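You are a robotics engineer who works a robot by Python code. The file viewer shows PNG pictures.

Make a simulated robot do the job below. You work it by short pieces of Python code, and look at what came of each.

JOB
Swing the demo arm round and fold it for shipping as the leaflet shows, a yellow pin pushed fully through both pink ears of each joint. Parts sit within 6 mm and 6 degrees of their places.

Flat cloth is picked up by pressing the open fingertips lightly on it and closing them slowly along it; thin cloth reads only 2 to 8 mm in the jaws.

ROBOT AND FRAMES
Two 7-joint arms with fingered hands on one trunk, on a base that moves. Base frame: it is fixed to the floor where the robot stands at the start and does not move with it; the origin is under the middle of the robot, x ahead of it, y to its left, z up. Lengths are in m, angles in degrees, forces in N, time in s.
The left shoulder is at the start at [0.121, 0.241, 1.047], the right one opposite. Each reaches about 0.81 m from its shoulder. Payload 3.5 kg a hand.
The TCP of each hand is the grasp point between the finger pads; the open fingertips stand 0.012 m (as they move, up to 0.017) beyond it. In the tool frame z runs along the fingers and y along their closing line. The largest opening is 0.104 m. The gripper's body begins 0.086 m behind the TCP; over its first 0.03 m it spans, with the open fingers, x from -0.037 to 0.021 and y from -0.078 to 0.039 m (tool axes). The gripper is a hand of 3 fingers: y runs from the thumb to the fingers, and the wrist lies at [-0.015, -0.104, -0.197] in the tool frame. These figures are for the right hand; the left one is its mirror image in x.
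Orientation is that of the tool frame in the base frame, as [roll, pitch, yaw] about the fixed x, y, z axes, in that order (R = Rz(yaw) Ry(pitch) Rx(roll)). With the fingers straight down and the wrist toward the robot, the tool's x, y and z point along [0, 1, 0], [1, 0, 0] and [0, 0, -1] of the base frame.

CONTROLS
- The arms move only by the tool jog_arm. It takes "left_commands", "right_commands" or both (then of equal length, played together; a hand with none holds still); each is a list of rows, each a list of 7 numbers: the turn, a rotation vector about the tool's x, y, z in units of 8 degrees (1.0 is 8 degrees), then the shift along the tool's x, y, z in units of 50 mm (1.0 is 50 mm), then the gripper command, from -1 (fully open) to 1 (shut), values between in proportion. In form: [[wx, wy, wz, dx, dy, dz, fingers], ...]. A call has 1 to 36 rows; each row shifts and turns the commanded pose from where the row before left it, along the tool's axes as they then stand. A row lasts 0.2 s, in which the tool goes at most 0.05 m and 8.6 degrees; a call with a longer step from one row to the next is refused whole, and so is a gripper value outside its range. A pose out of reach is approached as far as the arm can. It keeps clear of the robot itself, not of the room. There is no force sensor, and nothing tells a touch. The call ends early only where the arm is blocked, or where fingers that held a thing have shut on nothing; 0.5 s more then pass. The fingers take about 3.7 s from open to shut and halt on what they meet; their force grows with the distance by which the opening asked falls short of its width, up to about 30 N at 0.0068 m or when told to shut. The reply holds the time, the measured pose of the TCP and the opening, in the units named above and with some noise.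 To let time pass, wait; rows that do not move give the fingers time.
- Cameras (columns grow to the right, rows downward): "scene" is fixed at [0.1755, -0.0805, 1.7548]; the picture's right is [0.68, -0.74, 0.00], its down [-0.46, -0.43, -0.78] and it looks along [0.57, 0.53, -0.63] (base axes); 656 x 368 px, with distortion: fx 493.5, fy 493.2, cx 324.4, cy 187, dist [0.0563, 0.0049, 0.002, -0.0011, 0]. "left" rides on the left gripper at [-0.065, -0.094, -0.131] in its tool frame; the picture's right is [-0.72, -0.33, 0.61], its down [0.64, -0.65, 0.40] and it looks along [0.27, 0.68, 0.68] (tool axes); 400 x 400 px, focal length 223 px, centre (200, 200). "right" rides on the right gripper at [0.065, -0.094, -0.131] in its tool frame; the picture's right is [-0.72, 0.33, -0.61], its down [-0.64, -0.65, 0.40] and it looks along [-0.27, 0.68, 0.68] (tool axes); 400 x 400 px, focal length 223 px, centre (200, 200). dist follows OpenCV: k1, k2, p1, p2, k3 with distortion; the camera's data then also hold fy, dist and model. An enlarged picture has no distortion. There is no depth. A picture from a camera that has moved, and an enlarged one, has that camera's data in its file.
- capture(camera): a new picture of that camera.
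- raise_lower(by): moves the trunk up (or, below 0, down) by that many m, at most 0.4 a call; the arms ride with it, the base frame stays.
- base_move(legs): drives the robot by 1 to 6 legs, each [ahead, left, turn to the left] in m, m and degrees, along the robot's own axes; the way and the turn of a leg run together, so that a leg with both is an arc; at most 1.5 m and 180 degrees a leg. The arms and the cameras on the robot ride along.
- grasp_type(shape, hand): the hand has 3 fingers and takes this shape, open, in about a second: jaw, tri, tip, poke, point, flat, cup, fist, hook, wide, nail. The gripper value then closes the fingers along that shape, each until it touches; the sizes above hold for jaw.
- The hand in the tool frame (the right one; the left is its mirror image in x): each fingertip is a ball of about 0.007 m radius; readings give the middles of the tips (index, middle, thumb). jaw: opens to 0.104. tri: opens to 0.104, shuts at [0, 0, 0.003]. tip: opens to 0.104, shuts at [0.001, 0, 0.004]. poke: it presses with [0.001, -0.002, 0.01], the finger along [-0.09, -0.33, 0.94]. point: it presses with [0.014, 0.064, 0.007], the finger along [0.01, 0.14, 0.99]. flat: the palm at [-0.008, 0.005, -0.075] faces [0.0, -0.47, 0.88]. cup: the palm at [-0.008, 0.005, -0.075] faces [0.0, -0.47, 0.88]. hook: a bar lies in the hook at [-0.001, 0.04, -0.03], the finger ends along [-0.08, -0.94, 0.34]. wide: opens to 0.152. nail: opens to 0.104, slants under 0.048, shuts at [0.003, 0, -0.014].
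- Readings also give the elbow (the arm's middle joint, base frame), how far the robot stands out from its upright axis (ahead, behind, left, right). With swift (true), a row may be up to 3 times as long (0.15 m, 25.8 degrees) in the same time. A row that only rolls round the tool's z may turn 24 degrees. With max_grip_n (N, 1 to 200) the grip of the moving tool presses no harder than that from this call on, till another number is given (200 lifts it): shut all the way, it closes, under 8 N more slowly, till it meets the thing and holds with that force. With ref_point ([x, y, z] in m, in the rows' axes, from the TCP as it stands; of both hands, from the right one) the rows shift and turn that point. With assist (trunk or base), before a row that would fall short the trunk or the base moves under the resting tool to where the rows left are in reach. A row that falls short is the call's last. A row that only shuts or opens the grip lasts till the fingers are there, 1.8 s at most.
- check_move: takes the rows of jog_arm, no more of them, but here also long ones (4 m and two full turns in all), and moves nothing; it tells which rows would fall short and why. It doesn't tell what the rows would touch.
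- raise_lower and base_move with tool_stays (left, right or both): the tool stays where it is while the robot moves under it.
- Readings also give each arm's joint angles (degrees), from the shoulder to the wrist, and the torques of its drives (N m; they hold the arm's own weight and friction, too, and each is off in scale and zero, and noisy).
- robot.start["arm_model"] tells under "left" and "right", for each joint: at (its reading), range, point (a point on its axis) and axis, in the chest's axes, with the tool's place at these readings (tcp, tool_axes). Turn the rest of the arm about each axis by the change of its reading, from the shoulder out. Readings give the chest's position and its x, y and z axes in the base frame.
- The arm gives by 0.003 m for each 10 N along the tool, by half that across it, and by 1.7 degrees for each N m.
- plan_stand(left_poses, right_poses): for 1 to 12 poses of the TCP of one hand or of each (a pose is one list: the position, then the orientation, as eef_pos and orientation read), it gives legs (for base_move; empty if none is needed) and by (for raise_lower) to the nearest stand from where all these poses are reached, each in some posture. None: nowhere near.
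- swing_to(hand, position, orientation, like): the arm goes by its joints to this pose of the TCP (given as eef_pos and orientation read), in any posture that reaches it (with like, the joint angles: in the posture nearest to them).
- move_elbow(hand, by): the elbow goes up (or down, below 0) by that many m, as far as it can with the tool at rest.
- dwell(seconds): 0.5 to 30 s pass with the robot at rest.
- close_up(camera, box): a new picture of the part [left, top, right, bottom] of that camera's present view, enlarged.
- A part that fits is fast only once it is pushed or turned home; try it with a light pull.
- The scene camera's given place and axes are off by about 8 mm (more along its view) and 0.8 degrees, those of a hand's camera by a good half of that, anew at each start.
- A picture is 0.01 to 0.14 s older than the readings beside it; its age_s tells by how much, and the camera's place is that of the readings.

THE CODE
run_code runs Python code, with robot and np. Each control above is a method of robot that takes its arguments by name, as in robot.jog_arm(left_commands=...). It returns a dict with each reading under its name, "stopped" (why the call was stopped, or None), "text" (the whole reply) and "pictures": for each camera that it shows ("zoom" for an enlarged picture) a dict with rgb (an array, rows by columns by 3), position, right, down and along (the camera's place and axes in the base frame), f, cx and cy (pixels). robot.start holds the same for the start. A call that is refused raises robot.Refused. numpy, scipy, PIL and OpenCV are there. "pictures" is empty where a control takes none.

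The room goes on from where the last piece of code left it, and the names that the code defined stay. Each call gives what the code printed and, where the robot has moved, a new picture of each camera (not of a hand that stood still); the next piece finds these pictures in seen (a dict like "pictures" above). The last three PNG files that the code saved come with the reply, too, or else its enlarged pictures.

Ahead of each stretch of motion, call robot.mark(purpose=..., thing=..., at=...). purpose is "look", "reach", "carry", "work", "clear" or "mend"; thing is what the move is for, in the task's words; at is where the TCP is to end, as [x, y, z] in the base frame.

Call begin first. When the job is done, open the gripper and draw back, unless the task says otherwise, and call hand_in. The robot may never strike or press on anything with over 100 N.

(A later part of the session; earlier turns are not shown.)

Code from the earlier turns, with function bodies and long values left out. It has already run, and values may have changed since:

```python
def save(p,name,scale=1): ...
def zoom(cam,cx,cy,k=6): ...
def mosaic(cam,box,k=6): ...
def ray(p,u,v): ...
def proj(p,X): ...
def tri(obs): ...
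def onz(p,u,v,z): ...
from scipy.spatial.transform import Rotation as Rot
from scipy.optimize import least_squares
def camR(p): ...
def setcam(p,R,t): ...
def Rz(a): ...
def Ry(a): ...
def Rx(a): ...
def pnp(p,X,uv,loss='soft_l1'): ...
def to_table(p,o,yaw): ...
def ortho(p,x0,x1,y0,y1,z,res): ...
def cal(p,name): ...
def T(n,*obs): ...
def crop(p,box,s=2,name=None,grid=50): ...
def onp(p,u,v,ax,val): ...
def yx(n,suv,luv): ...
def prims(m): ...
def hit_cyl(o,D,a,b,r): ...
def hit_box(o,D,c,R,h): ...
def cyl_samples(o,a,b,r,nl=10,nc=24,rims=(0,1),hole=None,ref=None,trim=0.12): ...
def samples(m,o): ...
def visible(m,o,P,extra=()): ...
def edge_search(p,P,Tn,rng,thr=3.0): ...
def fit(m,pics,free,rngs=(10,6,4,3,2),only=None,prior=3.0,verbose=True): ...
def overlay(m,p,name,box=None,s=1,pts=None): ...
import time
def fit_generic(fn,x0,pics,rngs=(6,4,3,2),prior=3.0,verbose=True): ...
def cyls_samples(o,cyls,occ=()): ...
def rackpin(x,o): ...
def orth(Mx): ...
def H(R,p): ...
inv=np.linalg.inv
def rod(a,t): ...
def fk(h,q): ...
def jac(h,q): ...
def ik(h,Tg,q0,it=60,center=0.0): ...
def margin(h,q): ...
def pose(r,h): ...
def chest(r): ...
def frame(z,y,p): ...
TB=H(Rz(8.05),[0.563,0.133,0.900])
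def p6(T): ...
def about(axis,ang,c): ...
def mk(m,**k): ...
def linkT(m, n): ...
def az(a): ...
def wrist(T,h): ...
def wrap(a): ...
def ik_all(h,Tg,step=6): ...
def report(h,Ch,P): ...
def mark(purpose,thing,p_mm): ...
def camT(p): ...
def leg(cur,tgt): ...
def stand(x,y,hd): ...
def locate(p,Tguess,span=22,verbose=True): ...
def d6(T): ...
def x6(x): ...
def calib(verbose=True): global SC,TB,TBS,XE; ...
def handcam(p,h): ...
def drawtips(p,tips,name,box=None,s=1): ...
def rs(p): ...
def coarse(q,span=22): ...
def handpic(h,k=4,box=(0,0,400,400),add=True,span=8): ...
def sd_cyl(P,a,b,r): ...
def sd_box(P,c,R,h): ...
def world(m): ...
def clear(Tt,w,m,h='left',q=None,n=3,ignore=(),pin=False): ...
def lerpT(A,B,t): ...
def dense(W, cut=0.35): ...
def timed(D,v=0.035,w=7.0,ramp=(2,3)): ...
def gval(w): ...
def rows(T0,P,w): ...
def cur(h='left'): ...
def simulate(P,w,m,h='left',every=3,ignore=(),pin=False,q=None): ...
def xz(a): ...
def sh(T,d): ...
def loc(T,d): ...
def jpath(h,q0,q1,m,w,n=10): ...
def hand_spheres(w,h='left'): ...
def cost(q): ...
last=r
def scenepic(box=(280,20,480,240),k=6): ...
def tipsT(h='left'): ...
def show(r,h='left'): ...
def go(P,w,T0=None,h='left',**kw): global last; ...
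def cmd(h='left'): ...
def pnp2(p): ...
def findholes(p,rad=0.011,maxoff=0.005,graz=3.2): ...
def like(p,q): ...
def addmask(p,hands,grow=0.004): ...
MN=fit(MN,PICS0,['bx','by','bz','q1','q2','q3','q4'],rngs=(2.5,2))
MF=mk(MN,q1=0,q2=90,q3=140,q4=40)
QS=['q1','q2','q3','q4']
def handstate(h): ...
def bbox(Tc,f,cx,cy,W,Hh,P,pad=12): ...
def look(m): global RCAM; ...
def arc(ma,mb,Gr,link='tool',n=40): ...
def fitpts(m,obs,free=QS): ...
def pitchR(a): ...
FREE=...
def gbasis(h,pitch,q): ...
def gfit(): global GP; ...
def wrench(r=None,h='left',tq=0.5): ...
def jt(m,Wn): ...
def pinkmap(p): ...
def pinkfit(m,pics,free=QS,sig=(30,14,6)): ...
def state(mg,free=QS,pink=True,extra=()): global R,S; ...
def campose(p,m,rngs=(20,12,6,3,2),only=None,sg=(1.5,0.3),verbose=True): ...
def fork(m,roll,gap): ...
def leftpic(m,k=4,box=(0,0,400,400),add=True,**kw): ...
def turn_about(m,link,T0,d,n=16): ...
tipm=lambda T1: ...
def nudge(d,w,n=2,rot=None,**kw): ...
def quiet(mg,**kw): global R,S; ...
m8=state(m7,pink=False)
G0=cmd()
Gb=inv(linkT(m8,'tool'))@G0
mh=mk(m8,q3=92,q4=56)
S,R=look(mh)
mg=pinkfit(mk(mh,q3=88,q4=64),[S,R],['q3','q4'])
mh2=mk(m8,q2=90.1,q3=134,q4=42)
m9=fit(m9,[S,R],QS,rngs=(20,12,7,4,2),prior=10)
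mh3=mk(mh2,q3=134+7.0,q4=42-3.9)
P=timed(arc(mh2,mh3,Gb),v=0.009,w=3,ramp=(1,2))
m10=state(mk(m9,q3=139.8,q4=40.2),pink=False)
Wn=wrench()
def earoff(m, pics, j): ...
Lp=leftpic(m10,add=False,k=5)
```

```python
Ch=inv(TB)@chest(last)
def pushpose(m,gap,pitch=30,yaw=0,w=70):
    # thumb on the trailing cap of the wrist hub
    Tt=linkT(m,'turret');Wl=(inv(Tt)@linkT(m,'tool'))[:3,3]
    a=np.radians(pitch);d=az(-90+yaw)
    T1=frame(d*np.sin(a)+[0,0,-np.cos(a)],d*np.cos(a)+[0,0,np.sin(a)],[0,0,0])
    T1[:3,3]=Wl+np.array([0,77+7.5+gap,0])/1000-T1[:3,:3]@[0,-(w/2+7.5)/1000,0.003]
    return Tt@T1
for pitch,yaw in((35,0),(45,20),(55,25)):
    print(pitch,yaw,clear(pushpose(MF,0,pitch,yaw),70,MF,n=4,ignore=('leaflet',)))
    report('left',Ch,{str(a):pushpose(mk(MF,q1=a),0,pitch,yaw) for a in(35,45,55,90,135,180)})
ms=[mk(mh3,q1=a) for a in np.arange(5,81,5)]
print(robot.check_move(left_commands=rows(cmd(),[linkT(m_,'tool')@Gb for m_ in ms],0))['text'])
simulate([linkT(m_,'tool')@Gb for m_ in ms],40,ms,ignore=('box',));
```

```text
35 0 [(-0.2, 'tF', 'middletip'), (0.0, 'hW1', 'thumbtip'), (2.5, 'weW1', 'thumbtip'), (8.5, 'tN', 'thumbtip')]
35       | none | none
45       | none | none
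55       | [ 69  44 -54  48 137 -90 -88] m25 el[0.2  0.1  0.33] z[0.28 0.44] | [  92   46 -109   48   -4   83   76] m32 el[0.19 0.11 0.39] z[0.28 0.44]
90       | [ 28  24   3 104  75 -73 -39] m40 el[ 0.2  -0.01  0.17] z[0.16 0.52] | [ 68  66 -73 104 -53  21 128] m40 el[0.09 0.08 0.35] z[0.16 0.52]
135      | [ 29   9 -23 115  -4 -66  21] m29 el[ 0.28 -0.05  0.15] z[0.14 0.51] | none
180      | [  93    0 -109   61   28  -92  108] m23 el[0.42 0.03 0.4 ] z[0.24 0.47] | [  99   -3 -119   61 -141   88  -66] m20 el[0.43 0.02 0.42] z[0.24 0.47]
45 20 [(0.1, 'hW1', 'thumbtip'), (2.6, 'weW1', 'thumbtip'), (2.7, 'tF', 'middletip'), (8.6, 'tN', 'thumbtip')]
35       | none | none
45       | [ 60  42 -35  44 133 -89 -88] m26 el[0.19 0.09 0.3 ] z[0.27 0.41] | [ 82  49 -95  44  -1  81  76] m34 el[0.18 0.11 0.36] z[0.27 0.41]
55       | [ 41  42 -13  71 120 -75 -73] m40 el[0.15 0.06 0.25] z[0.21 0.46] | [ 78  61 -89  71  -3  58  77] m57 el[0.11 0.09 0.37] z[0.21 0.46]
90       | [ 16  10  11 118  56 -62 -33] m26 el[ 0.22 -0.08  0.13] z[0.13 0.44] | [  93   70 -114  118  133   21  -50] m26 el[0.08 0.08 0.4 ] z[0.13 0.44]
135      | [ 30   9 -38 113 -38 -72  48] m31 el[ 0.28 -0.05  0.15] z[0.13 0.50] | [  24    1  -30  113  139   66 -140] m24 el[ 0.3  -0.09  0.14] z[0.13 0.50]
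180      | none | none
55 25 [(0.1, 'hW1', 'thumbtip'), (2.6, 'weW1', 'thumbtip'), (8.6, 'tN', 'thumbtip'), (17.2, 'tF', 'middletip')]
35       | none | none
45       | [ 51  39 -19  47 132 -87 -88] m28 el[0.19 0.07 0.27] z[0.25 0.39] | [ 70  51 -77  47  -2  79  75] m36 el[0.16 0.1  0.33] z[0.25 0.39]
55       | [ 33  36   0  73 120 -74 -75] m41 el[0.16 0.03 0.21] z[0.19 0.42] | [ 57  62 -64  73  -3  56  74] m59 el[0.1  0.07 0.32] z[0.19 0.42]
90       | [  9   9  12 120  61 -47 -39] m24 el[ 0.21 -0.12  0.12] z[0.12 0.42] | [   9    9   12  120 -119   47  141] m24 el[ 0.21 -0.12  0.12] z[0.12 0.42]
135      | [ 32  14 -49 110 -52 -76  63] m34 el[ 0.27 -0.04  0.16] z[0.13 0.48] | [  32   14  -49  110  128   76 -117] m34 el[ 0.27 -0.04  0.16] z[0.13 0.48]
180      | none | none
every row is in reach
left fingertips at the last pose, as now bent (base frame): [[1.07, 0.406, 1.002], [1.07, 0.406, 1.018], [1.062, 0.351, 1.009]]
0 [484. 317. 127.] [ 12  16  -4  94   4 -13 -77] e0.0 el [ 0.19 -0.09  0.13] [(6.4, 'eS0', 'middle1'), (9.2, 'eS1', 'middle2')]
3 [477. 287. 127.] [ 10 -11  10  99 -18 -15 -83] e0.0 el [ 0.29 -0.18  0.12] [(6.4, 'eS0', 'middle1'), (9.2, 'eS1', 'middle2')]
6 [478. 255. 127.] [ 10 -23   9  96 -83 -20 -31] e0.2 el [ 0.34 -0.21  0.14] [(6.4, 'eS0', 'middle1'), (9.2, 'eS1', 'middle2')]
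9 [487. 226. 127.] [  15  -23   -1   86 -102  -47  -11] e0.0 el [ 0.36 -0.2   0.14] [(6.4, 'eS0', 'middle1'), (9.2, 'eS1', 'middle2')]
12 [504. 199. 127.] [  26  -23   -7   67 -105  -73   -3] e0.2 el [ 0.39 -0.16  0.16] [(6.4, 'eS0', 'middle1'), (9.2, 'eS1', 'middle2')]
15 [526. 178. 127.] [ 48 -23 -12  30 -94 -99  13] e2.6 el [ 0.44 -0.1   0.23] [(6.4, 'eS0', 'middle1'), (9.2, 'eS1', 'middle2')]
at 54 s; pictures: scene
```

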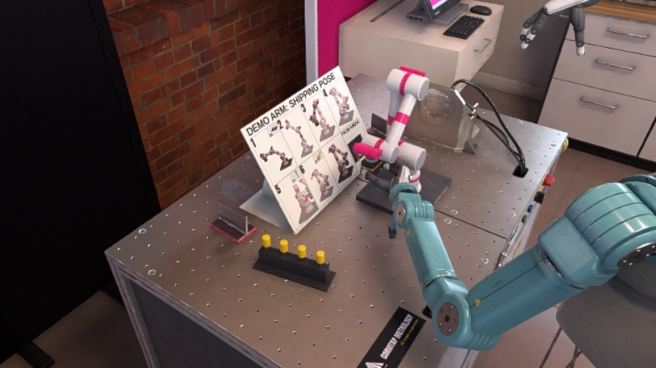

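```python
def pushpose(m,gap,rel,roll,pitch,w=70,dx=0,dz=0,face=77):
    Tt=linkT(m,'turret');Wl=(inv(Tt)@linkT(m,'tool'))[:3,3]
    T1=H(Rz(-rel)@Ry(pitch),[0,0,0])@frame([1,0,0],[0,-1,0],[0,0,0])@H(Rz(roll),[0,0,0])
    T1[:3,3]=Wl+np.array([dx,face+7.5+gap,dz])/1000-T1[:3,:3]@[0,-(w/2+7.5)/1000,0.003]
    return Tt@T1
def bestq(T1):
    so=[(q,e) for q,e in ik_all('left',inv(Ch)@T1,step=10) if q[5]<0 and q[1]<80]
    if not so: return 'none'
    q=max(so,key=lambda s:margin('left',s[0]))[0];return '%s m%.0f'%(q[4:].round(),margin('left',q))
for rel in(25,45,60,75):
    for roll,pitch in((0,30),(25,20),(25,40),(0,50)):
        T1=pushpose(MF,0,rel,roll,pitch)
        c=[x for x in clear(T1,70,MF,n=6,ignore=('leaflet',)) if x[2]!='thumbtip'][:1]
        cb=[x for x in clear(pushpose(MF,0,rel,roll,pitch,dz=-58,dx=-5,face=71),70,MF,n=6,ignore=('leaflet',)) if x[2]!='thumbtip'][:1]
        print(rel,roll,pitch,'y',T1[:3,1].round(2),'cap',c,'box',cb,[bestq(pushpose(mk(MF,q1=a),0,rel,roll,pitch)) for a in(55,70,120,180)])
```

```text
25 0 30 y [-0.42 -0.91  0.  ] cap [(-9.5, 'eW0', 'index2')] box [(18.4, 'eW1', 'thumb1')] ['[  99.  -70. -122.] m43', '[  63.  -85. -108.] m26', '[-18. -80. -28.] m30', 'none']
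25 25 20 y [-0.51 -0.76 -0.4 ] cap [(8.9, 'eW1', 'thumb2')] box [(23.7, 'hW1', 'thumb2')] ['[  91.  -73. -145.] m27', '[  56.  -90. -134.] m24', '[ 23. -81.  13.] m33', 'none']
25 25 40 y [-0.63 -0.71 -0.32] cap [(8.1, 'eW1', 'thumb1')] box [(11.8, 'eW1', 'thumb1')] ['[ 105.  -69. -129.] m43', '[  75.  -80. -103.] m31', '[ 35. -78.  -7.] m35', 'none']
25 0 50 y [-0.42 -0.91  0.  ] cap [(-14.6, 'eW0', 'index2')] box [(-2.8, 'eW1', 'thumb1')] ['[ 112.  -65. -108.] m50', '[ 80. -72. -80.] m35', '[ 25. -79.  13.] m33', 'none']
45 0 30 y [-0.71 -0.71  0.  ] cap [(-7.9, 'eW0', 'middletip')] box [(19.7, 'hW1', 'thumb2')] ['[ 120.  -82. -144.] m28', '[  99.  -73. -122.] m40', '[  3. -69. -61.] m22', 'none']
45 25 20 y [-0.74 -0.54 -0.4 ] cap [(18.8, 'eW1', 'thumb2')] box [(24.0, 'hW1', 'thumb2')] ['[ -89. -105.  104.] m10', '[  91.  -76. -145.] m27', '[ -0. -76. -86.] m23', 'none']
45 25 40 y [-0.83 -0.45 -0.32] cap [(17.7, 'eW1', 'thumb2')] box [(16.2, 'hW1', 'thumb2')] ['[ 108.  -91. -151.] m21', '[ 104.  -71. -129.] m41', '[ 32. -84. -53.] m29', 'none']
45 0 50 y [-0.71 -0.71  0.  ] cap [(-8.4, 'eW0', 'middletip')] box [(3.0, 'eW1', 'palm')] ['[ 123.  -83. -130.] m32', '[ 111.  -67. -107.] m46', '[ 23. -84. -43.] m29', 'none']
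60 0 30 y [-0.87 -0.5   0.  ] cap [(6.6, 'eW1', 'middletip')] box [(20.3, 'hW1', 'thumb2')] ['[ 124. -100. -157.] m15', '[ 117.  -79. -138.] m34', '[ 25. -72. -83.] m21', '[ 14. -75.  21.] m10']
60 25 20 y [-0.86 -0.33 -0.4 ] cap [(24.4, 'eW1', 'thumb2')] box [(24.3, 'hW1', 'thumb2')] ['[150. -81. 161.] m11', '[  95.  -95. -159.] m13', '[  19.  -77. -108.] m21', '[ 18. -67. -10.] m0']
60 25 40 y [-0.92 -0.22 -0.32] cap [(23.0, 'eW1', 'thumb2')] box [(17.3, 'hW1', 'thumb2')] ['[-112. -101.  117.] m13', '[ 106.  -89. -144.] m26', '[ 43. -84. -74.] m28', '[ 43. -68.  -6.] m13']
60 0 50 y [-0.87 -0.5   0.  ] cap [(5.8, 'eW1', 'middletip')] box [(9.7, 'eW1', 'palm')] ['[ 134.  -93. -149.] m22', '[ 128.  -73. -128.] m36', '[ 41. -82. -56.] m30', '[ 37. -70.  26.] m19']
75 0 30 y [-0.97 -0.26  0.  ] cap [(16.6, 'eW1', 'middletip')] box [(20.8, 'hW1', 'thumb2')] ['[ 163. -106.  171.] m1', '[ 122.  -95. -151.] m20', '[ 47. -76. -96.] m24', '[  9. -73.  16.] m24']
75 25 20 y [-0.91 -0.09 -0.4 ] cap [] box [(40.0, 'weW1', 'thumb2')] ['[ 148. -101.  148.] m14', '[156. -71. 160.] m8', '[  40.  -81. -121.] m22', '[ 22. -71.  -8.] m20']
75 25 40 y [-0.95  0.03 -0.32] cap [(26.8, 'eW1', 'thumb2')] box [(17.8, 'hW1', 'thumb2')] ['[148. -96. 159.] m13', '[-106. -103.  113.] m12', '[ 59. -82. -90.] m30', '[ 40. -66. -14.] m25']
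75 0 50 y [-0.97 -0.26  0.  ] cap [(16.2, 'eW1', 'middletip')] box [(11.8, 'hW1', 'thumb2')] ['[ 131. -109. -163.] m6', '[ 131.  -88. -142.] m27', '[ 57. -82. -71.] m33', '[ 33. -65.  17.] m28']
at 54 s; pictures: none, as the robot has not moved
```

```python
T0=cmd();D=[about([0,0,1],a,[MN['bx'],MN['by'],0])@sh(T0,[0,0,1.2*min(1,a/5)]) for a in np.linspace(0,14,15)]
P=timed(D,v=0.02,w=4,ramp=(2,1));print(len(P))
mark('work','demo arm',(about([0,0,1],62,[MN['bx'],MN['by'],0])@T0)[:3,3]*1000)
r=go(P,0,T0)
S,R=look(mk(m10,q1=12));mg=pinkfit(mk(m10,q1=12),[S,R],['q1'])
m11=state(mg,pink=False)
Wn=wrench();print(Wn.round(2),jt(m11,Wn).round(2))
```

```text
6
t 56.0 stopped None {"left joints allow a turn about the tool's z of": [200.0, -180.0]} w 0.0369 tips [[-0.0049, 0.0257, 0.004], [0.0112, 0.0258, 0.0047], [0.0005, -0.0285, 0.0031]]
 q [9.8, 1.2, 3.8, 98.2, -8.6, -16.6, -80.2] tau [5.48, -0.27, -0.16, 4.12, -0.01, 0.21, 0.06] elbow [ 0.245 -0.137  0.115] chest z 1.2933
 tcp [477.5 301.9 131.1] off cmd (table) [-1.7  1.8  3. ] [0.1  0.25 0.  ]
{'q1': 12.25, 'q2': 89.51, 'q3': 139.7, 'q4': 40.11} n 742 med 0.26
[-0.36 -3.47 -3.39  0.32 -0.03  0.38] [0.8  0.48 0.27 0.03]
at 56 s; pictures: scene, left, a.png, b.png
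```

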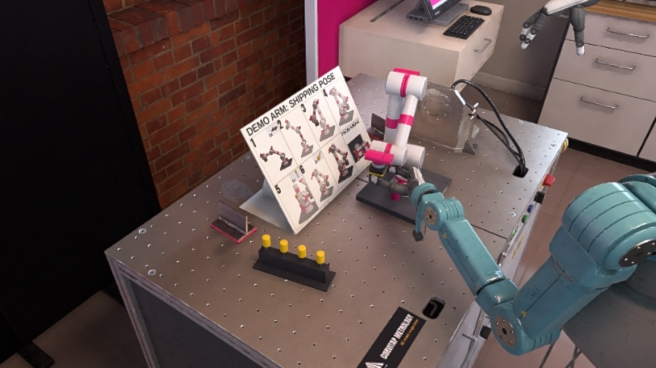

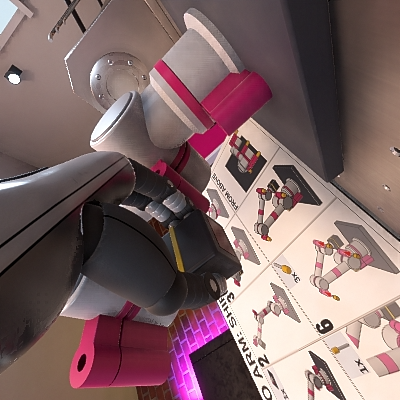

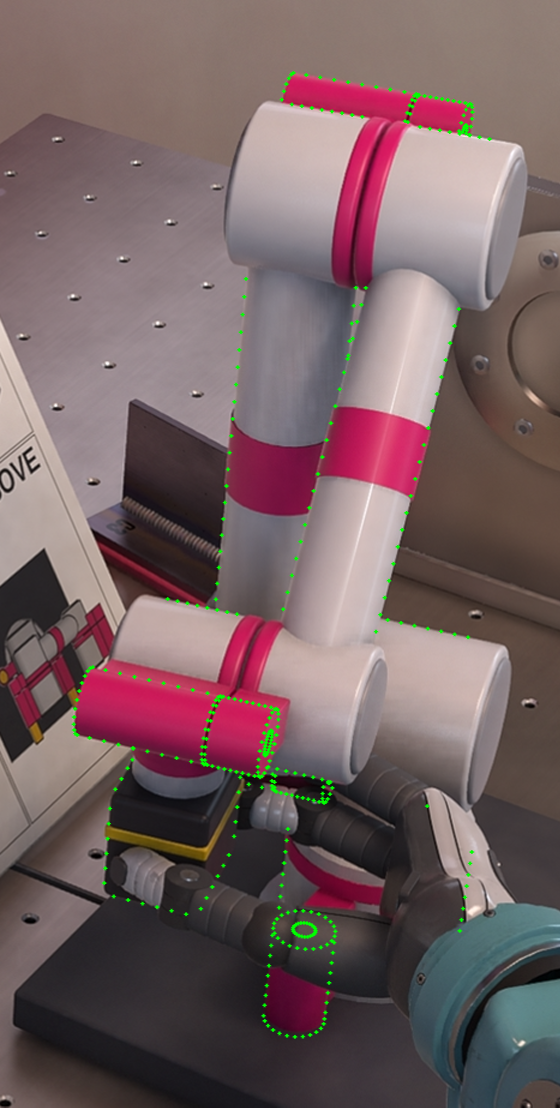

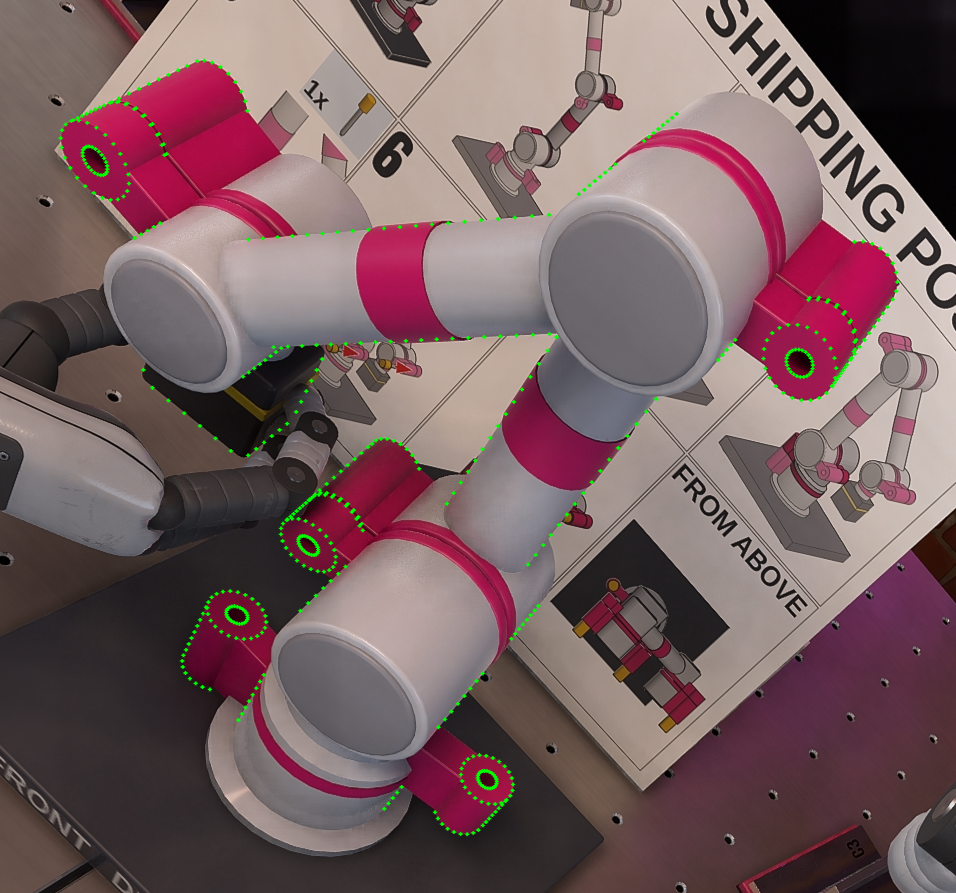

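```python
T0=cmd();D=[about([0,0,1],a,[MN['bx'],MN['by'],0])@sh(T0,(az(12)*0.3+[0,0,2.8])*min(1,a/2)) for a in np.linspace(0,49,50)]
P=timed(D,v=0.02,w=4,ramp=(2,3));print(len(P))
r=go(P,0,T0)
S,R=look(mk(m11,q1=61));mg=pinkfit(mk(m11,q1=61),[S,R],['q1'])
m12=state(mg,pink=False)
Wn=wrench();print(Wn.round(2),jt(m12,Wn).round(2))
Lp=leftpic(m12,add=False,k=5)
for j in 'SEW': print(j,earoff(m12,[S,R,Lp],j))
```

```text
15
t 61.1 stopped None {"left joints allow a turn about the tool's z of": [90.0, -50.0]} w 0.0368 tips [[-0.0055, 0.0263, 0.0046], [0.0114, 0.026, 0.0034], [0.0009, -0.0288, 0.0035]]
 q [34.5, 0.9, -44.1, 71.4, -67.0, -96.7, -2.7] tau [12.39, -3.3, 1.44, 4.9, -1.42, 0.28, 0.04] elbow [ 0.333 -0.063  0.163] chest z 1.2949
 tcp [498.7 202.8 130.6] off cmd (table) [-1.7 -0.7 -0.3] [0.32 0.32 0.21]
{'q1': 61.37, 'q2': 89.53, 'q3': 139.86, 'q4': 39.56} n 722 med 0.25
[2.13 0.07 1.66 0.14 0.03 0.22] [ 0.37 -0.08  0.13  0.18]
campose [ 0.23  0.94  0.42  0.44 -0.13 -0.13] 226 0.26
seen - reading (tool) [-0.    0.74  0.28 -0.44 -0.15  0.12]
S [89.54, 89.69, 89.58]
E [139.87, 139.89, 139.86]
W [39.56, 39.73, 39.43]
at 61 s; pictures: scene, left, a.png, b.png
```

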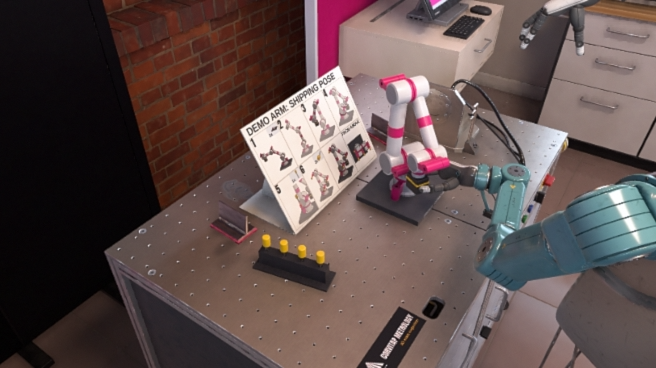

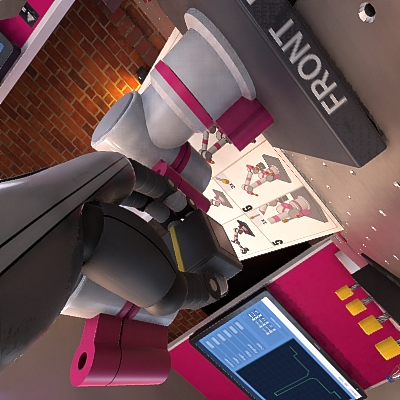

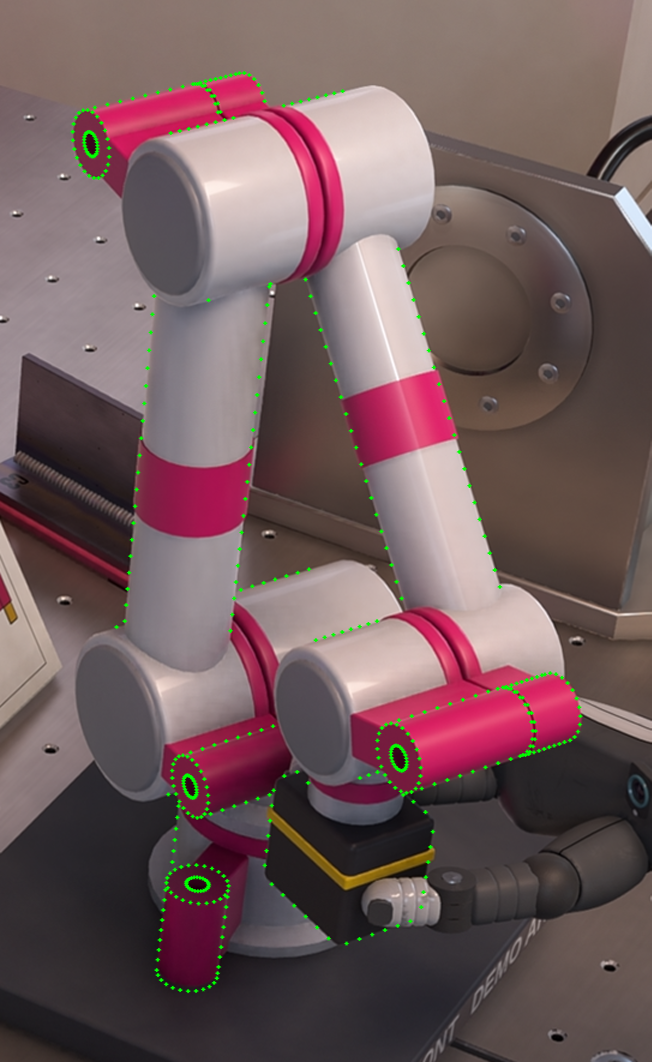

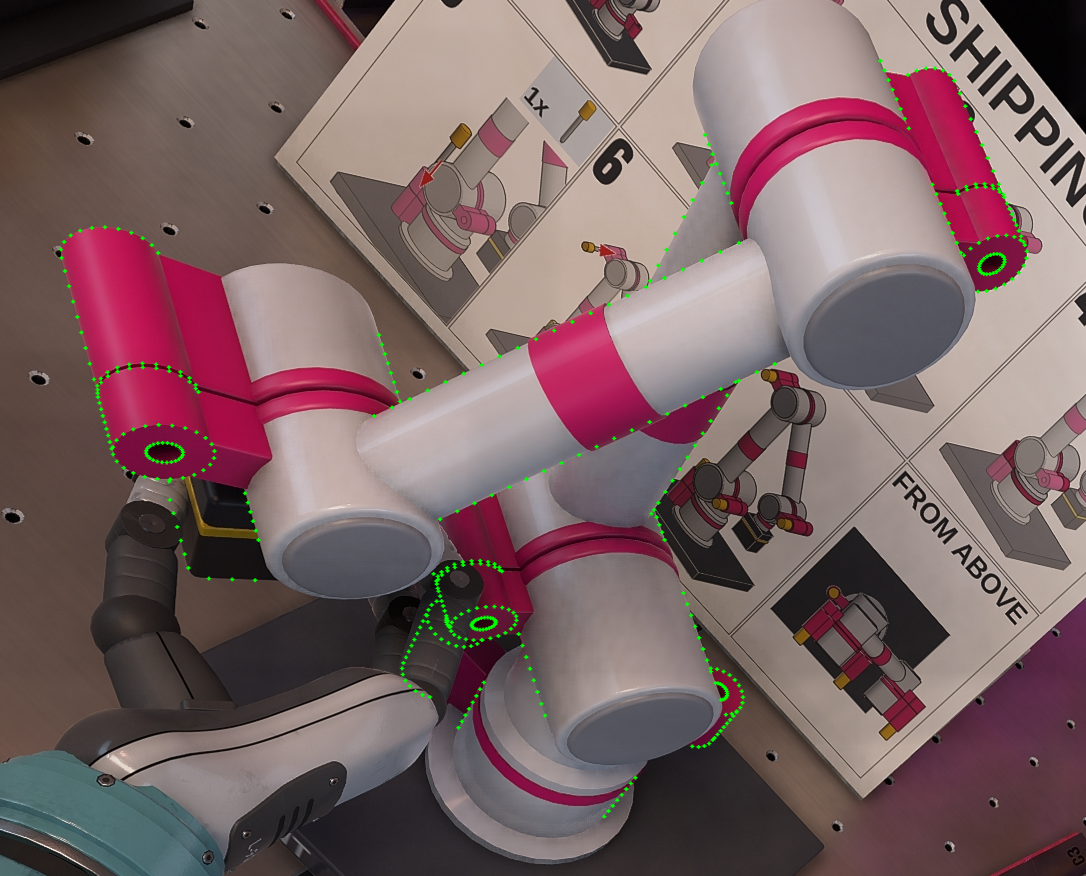

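```python
def dists(Tt,sp,WB):
    N,P,R=sp;P=P@Tt[:3,:3].T+Tt[:3,3];C,B=WB
    return np.min([sd_cyl(P,*v) for v in C.values()]+[sd_box(P,*v) for v in B.values()],0)-R
def optpath(A,B_,w,m,want=13,n=26,nb=3,pivot=(0,0,0),x0=None,rotw=1.0,pin=False):
    WB=world(m);ts=np.linspace(0,1,n);w=np.interp(ts,np.linspace(0,1,len(w)),w);sps=[hand_spheres(x) for x in w]
    if pin: sps=[(N,np.vstack([P,np.outer(np.linspace(0.02,0.075,9),[0,0,1])]),np.r_[R,[0.004]*9]) for N,P,R in sps]
    Pv=H(np.eye(3),np.array(pivot)/1000);base=[lerpT(A@Pv,B_@Pv,t) for t in ts];Bs=np.array([np.sin(np.pi*(k+1)*ts) for k in range(nb)]).T
    d0=dists(A,sps[0],WB)*1000;d1=dists(B_,sps[-1],WB)*1000
    def path(x):
        o=Bs@x.reshape(nb,6);return [H(Rot.from_rotvec(v[3:],degrees=True).as_matrix()@T_[:3,:3],T_[:3,3]+v[:3]/1000)@inv(Pv) for T_,v in zip(base,o)]
    def f(x):
        out=[(x.reshape(nb,6)*(np.arange(1,nb+1)**2)[:,None]*np.r_[[0.03]*3,[0.1*rotw]*3]).ravel()]
        for T_,sp,t in zip(path(x),sps,ts):
            need=np.minimum(want,np.minimum(d0+t*45,d1+(1-t)*45));out.append(np.maximum(0,need-dists(T_,sp,WB)*1000))
        return np.concatenate(out)
    x=np.zeros(6*nb)
    if x0 is not None: x[:len(x0)]=x0
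    s=least_squares(f,x,max_nfev=25,x_scale=10);print(s.x.reshape(nb,6).round(0),s.cost.round(1));return path(s.x)
Ch=inv(TB)@chest(last)
PS=pushpose(m12,7,22,25,30,w=76,dx=-3)
print(clear(cmd(),58,m12,n=4),clear(PS,76,m12,n=4))
t0=time.time();D=optpath(cmd(),PS,[58,58,66,76,76],m12,x0=list(-az(61)*45+az(-29)*10+[0,0,-25]),pivot=(0,-20,0));print(time.time()-t0)
P=timed(D,v=0.018,w=7.5,ramp=(2,1));print(len(P))
ws=np.interp(np.linspace(0,1,len(P)),np.linspace(0,1,5),[58,58,66,76,76])
q=simulate(P,ws,m12,every=2)
def pushpath(m,a0,a1,n=40):
    out=[]
    for a in np.linspace(a0,a1,n):
        t=min(1,(a-61)/(170-61));out.append(pushpose(mk(m,q1=a),-2,22+53*t,25-10*t,30,w=76,dx=-3+5.2*t))
    return out
P2=timed(pushpath(m12,61.4,184),v=0.03,w=7.5)
simulate(P2,76,m12,q=q,ignore=tuple(world(m12)[0]))
print(len(P+P2),robot.check_move(left_commands=rows(cmd(),(P+P2)[-36:],70))['text'])
```

```text
[(3.4, 'box', 'thumb2'), (5.6, 'eS0', 'middle1'), (6.3, 'eS1', 'middle2'), (11.4, 'weS0', 'middle1')] [(6.8, 'hW1', 'thumbtip'), (9.3, 'weW1', 'thumbtip'), (11.3, 'eW1', 'thumb1'), (15.5, 'tN', 'thumbtip')]
[[ 28. -41. -24.   1.  -6. -11.]
 [ 37. -15.   3.   0.   0.  -1.]
 [  4.  -1.   1.  -0.  -0.  -1.]] 17.8
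7.51188063621521
18
0 [505. 200. 131.] [ 34   1 -44  73 -67 -95  -4] e0.0 el [ 0.33 -0.06  0.16] [(4.5, 'box', 'thumbtip'), (6.8, 'eS0', 'middle2')]
2 [530. 184. 131.] [ 30   3 -47  81 -65 -90  -8] e0.0 el [ 0.31 -0.07  0.15] [(7.4, 'box', 'thumbtip'), (12.7, 'eS0', 'indextip')]
4 [555. 163. 130.] [ 26   7 -50  92 -61 -82 -14] e0.0 el [ 0.28 -0.08  0.14] [(27.3, 'box', 'thumbtip'), (38.0, 'hW0', 'middletip')]
6 [563. 148. 129.] [ 23  15 -52 104 -52 -74 -20] e0.0 el [ 0.24 -0.07  0.14] [(34.9, 'box', 'thumbtip'), (43.6, 'hW0', 'thumbtip')]
8 [547. 144. 128.] [ 20  28 -52 116 -39 -64 -26] e0.0 el [ 0.18 -0.04  0.15] [(22.4, 'box', 'thumbtip'), (39.8, 'tN', 'thumbtip')]
10 [515. 150. 131.] [ 19  46 -50 125 -23 -50 -28] e0.0 el [ 0.1  -0.01  0.2 ] [(15.7, 'box', 'thumbtip'), (26.1, 'tN', 'thumbtip')]
12 [486. 161. 139.] [ 25  64 -52 127  -4 -32 -32] e0.0 el [0.05 0.02 0.28] [(14.6, 'box', 'thumbtip'), (27.7, 'tN', 'thumbtip')]
14 [473. 172. 154.] [ 53  76 -74 123  37 -16 -61] e0.0 el [0.04 0.05 0.35] [(18.4, 'hW1', 'thumbtip'), (20.9, 'eW1', 'thumb2')]
16 [476. 179. 175.] [  78   75  -91  115  103  -26 -120] e0.0 el [0.05 0.06 0.38] [(9.7, 'hW1', 'thumbtip'), (12.2, 'eW1', 'thumb1')]
17 [479. 181. 181.] [  79   74  -88  112  109  -32 -125] e0.0 el [0.06 0.07 0.38] [(6.8, 'hW1', 'thumbtip'), (9.3, 'weW1', 'thumbtip')]
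0 [493. 169. 181.] [  80   72  -90  115  100  -30 -114] e0.0 el [0.06 0.07 0.38] [(-7.6, 'weW1', 'thumbtip'), (25.0, 'weW0', 'middletip')]
3 [556. 124. 183.] [ 75  59 -86 126  40 -41 -42] e0.0 el [0.12 0.09 0.35] [(-0.9, 'weW0', 'thumb2'), (18.1, 'weW1', 'thumb2')]
6 [642. 117. 185.] [ 71  34 -80 114  22 -65 -19] e0.0 el [0.25 0.09 0.31] [(76.0, 'weW0', 'thumbtip'), (95.0, 'weW1', 'thumbtip')]
9 [719. 157. 187.] [ 72  13 -78  86  15 -72 -11] e0.0 el [0.35 0.06 0.31] [(85.3, 'posit', 'middle2'), (110.0, 'weW0', 'forearm')]
12 [750. 201. 187.] [ 76  -3 -76  55  12 -71  -6] e0.0 el [0.42 0.01 0.33] [(38.2, 'posit', 'middle1'), (123.4, 'weW0', 'forearm')]
13 [753. 206. 187.] [ 77  -5 -76  50  12 -70  -6] e0.0 el [0.43 0.01 0.33] [(35.5, 'posit', 'middle1'), (128.5, 'weW0', 'forearm')]
32 every row is in reach
left fingertips at the last pose, as now bent (base frame): [[1.312, 0.448, 1.053], [1.312, 0.458, 1.068], [1.262, 0.433, 1.071]]
at 61 s; pictures: scene
```

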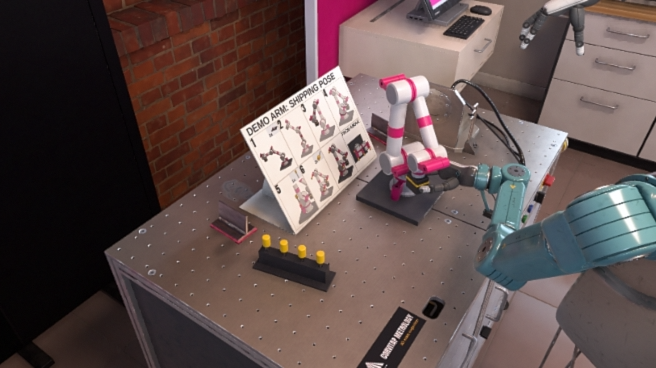

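```python
mark('reach','demo arm',PS[:3,3]*1000)
P=timed(D,v=0.018,w=7.5,ramp=(3,2));ws=np.interp(np.linspace(0,1,len(P)),np.linspace(0,1,5),[58,58,76,76,76]);ws=np.where(ws>62,76,58)
r=go([cmd()]+P,np.r_[58,ws],cmd())
m13=state(m12,pink=False)
FREE.append(('left',3.93,last['left_joint angles'],last['left_joint torques']));gfit()
Lp=leftpic(m13)
def thumbrel(m):
    Tt=linkT(m,'turret');return (Tt[:3,:3].T@(tipsT()[2]-linkT(m,'tool')[:3,3]))*1000
print(thumbrel(m13))
```

```text
t 66.5 stopped None {"left joints allow a turn about the tool's z of": [180.0, -40.0]} w 0.0763 tips [[-0.0069, 0.0449, 0.0046], [0.0109, 0.046, 0.0035], [0.001, -0.0461, 0.0026]]
 q [77.6, 74.0, -86.4, 112.6, 107.5, -33.5, -123.6] tau [8.54, 1.82, 6.14, 0.41, 0.13, 0.48, 0.03] elbow [0.056 0.066 0.385] chest z 1.2945
 tcp [479.1 179.8 182.2] off cmd (table) [ 0.3 -0.8  1.4] [0.16 0.3  0.27]
{'q1': 61.39, 'q2': 89.55, 'q3': 139.88, 'q4': 39.53} n 621 med 0.25
campose [ 0.99 -0.55 -0.53 -0.13 -0.03  0.01] 238 0.28
seen - reading (tool) [-0.92 -0.61  0.06  0.08  0.07 -0.08]
[-3.4278 90.9087  2.9055]
at 67 s; pictures: scene, left, a.png, b.png
```

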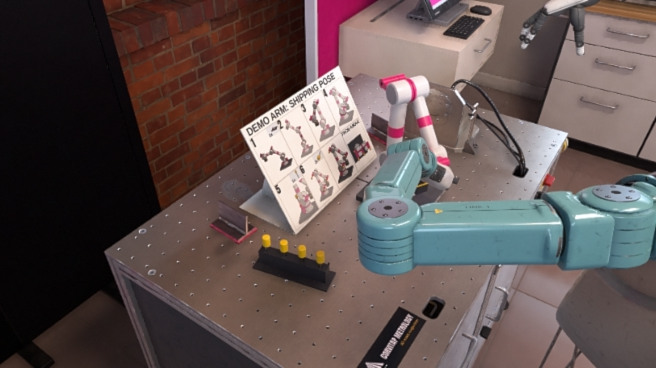

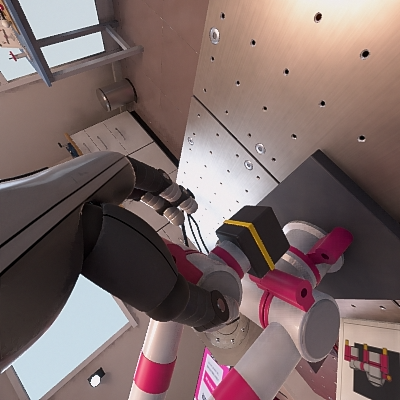

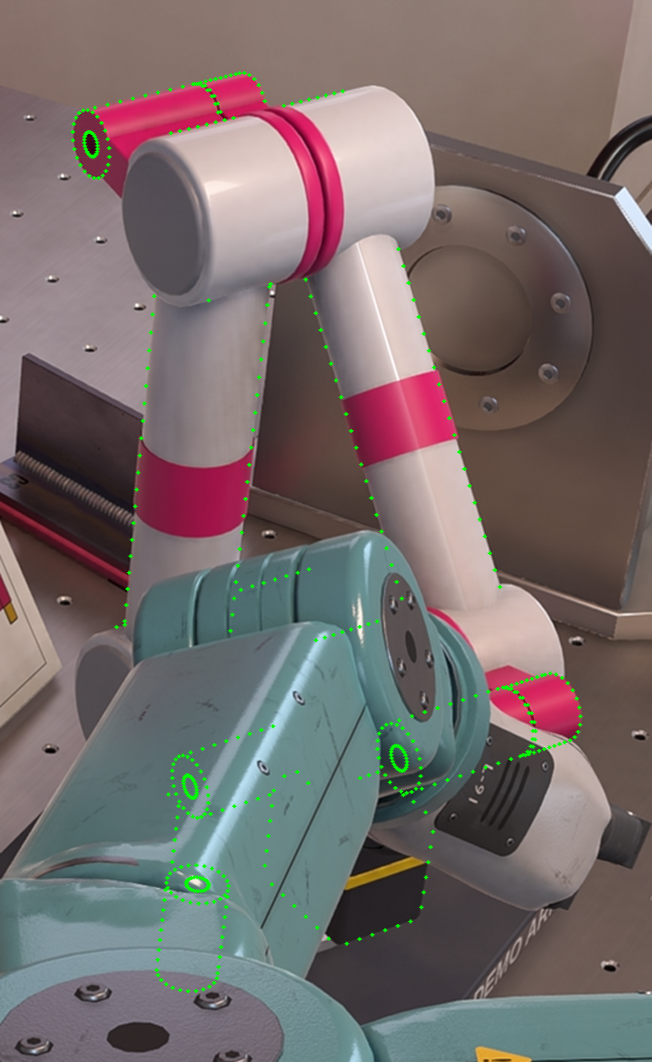

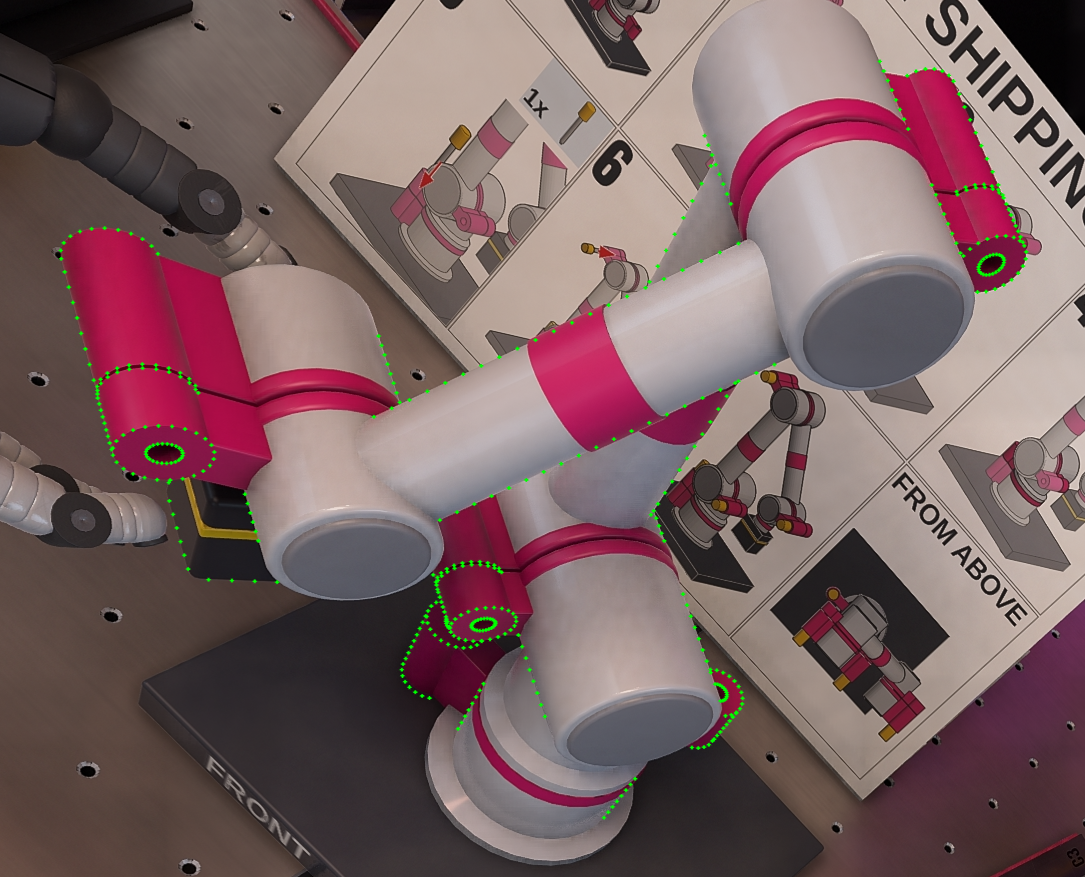

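```python
D=[cmd()]+[sh(T_,[0,0,-1.5]) for T_ in pushpath(m13,61.4,174)]
P=timed(D,v=0.02,w=6,ramp=(4,4));print(len(P))
mark('work','demo arm',pushpath(m13,180,180,1)[0][:3,3]*1000)
r=go(P+[P[-1]]*2,76,cmd())
S,R=look(mk(m13,q1=173));mg=pinkfit(mk(m13,q1=173),[S,R],['q1'])
m14=state(mg,pink=False)
Wn=wrench();print(Wn.round(2),jt(m14,Wn).round(2),thumbrel(m14))
```

```text
20
t 71.4 stopped None {"left joints allow a turn about the tool's z of": [50.0, -90.0]} w 0.0784 tips [[-0.0069, 0.0449, 0.0046], [0.0109, 0.046, 0.0035], [-0.0003, -0.0462, 0.004]]
 q [73.1, 4.9, -75.7, 71.1, 12.5, -72.3, -9.5] tau [16.16, 0.4, 5.5, 0.79, -1.35, 0.03, -0.22] elbow [0.389 0.036 0.313] chest z 1.2929
 tcp [739.  179.  186.7] off cmd (table) [ 0.6 -1.   1.1] [0.01 0.5  0.28]
{'q1': 174.32, 'q2': 89.6, 'q3': 139.92, 'q4': 39.59} n 869 med 0.25
[ 1.41  4.67  1.21 -0.39  0.45 -0.01] [0.79 0.28 0.09 0.35] [ 2.7613 83.6783 -0.3877]
at 71 s; pictures: scene, left, a.png, b.png
```

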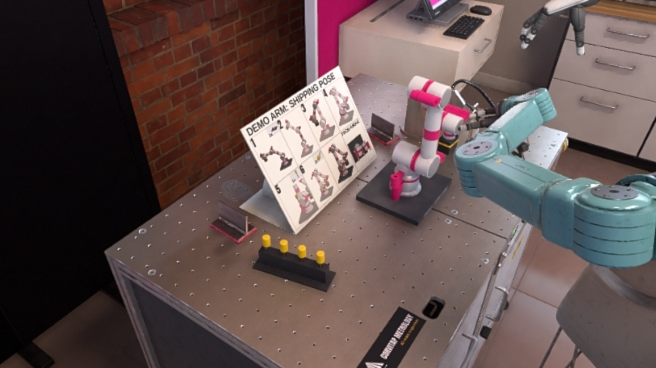

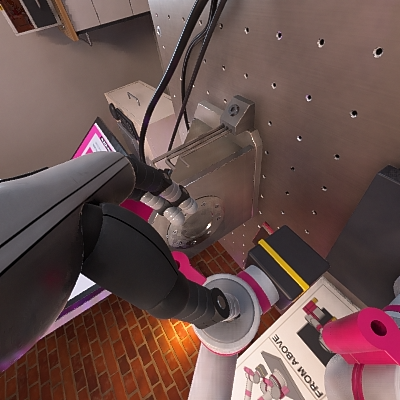

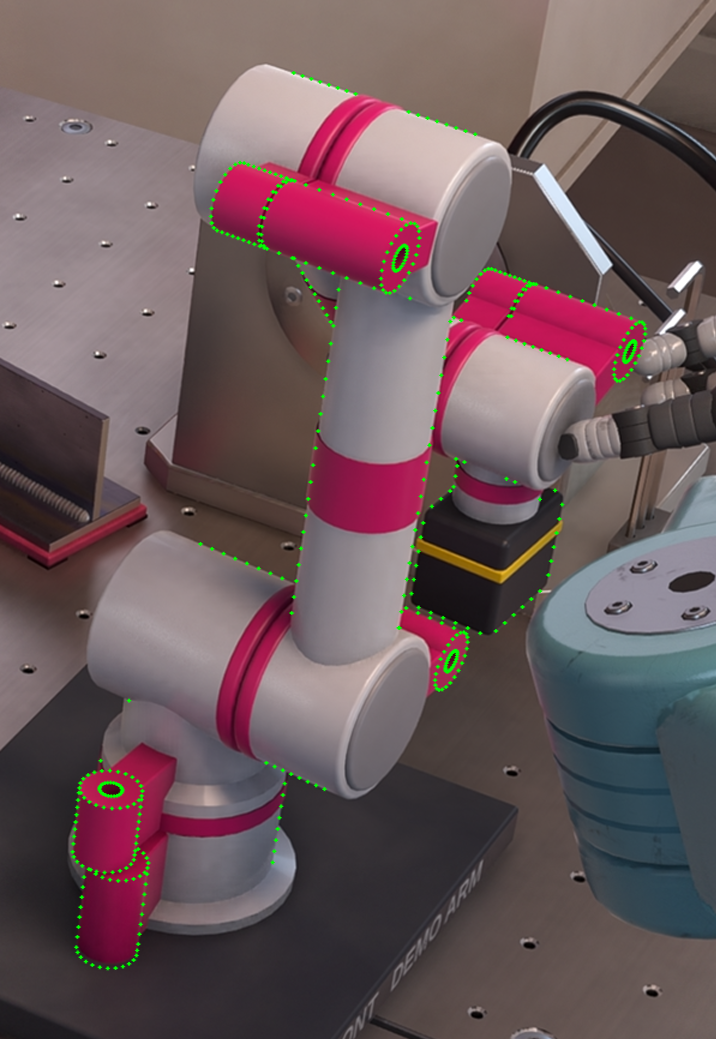

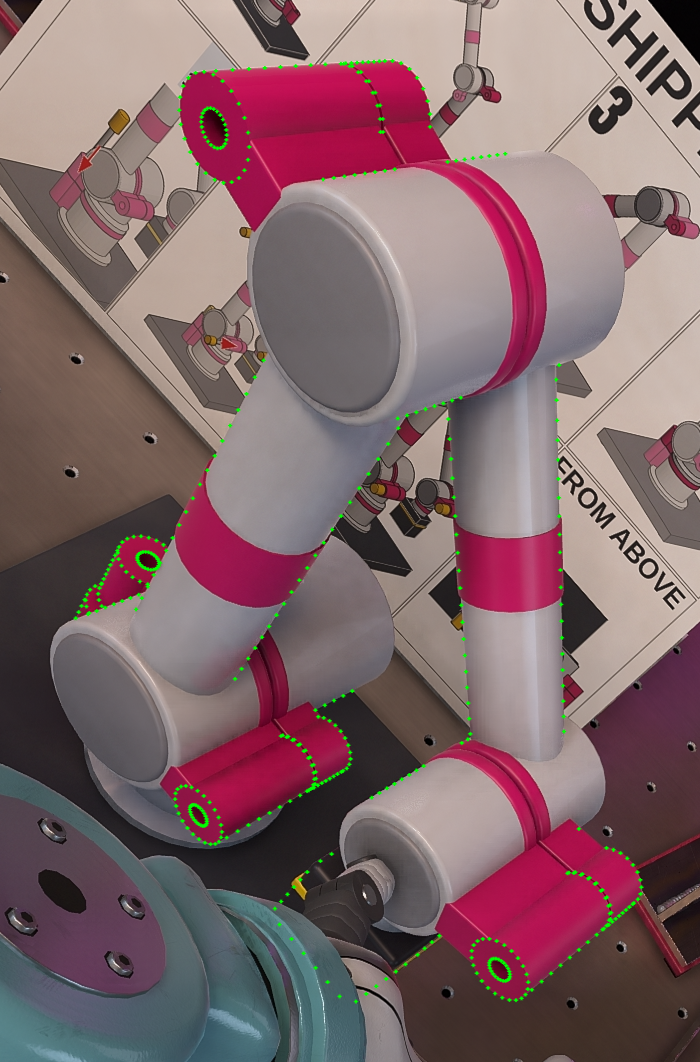

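```python
P=timed(turn_about(m14,'turret',cmd(),5.0),v=0.005,w=2,ramp=(0,1));print(len(P))
r=go(P+[P[-1]]*3,76,cmd())
m15=state(mk(m14,q1=179.5),pink=False)
Wn=wrench();print(Wn.round(2),thumbrel(m15),earoff(m15,[S],'B'))
```

```text
4
t 73.0 stopped None {"left joints allow a turn about the tool's z of": [40.0, -70.0]} w 0.0759 tips [[-0.0069, 0.0449, 0.0046], [0.0109, 0.046, 0.0035], [0.0002, -0.0462, 0.003]]
 q [74.1, 0.4, -75.1, 62.2, 11.1, -72.0, -7.8] tau [16.15, 1.32, 4.72, 0.85, -1.22, 0.04, -0.18] elbow [0.408 0.024 0.315] chest z 1.2929
 tcp [745.6 190.8 185.2] off cmd (table) [-0.5 -2.  -0.4] [0.17 0.11 0.28]
{'q1': 178.94, 'q2': 89.59, 'q3': 139.96, 'q4': 39.55} n 860 med 0.26
[-1.38  4.96  0.62 -0.47  0.05 -0.46] [ 3.0097 84.6331 -1.2118] [178.92]
at 73 s; pictures: scene, left, a.png, b.png
```

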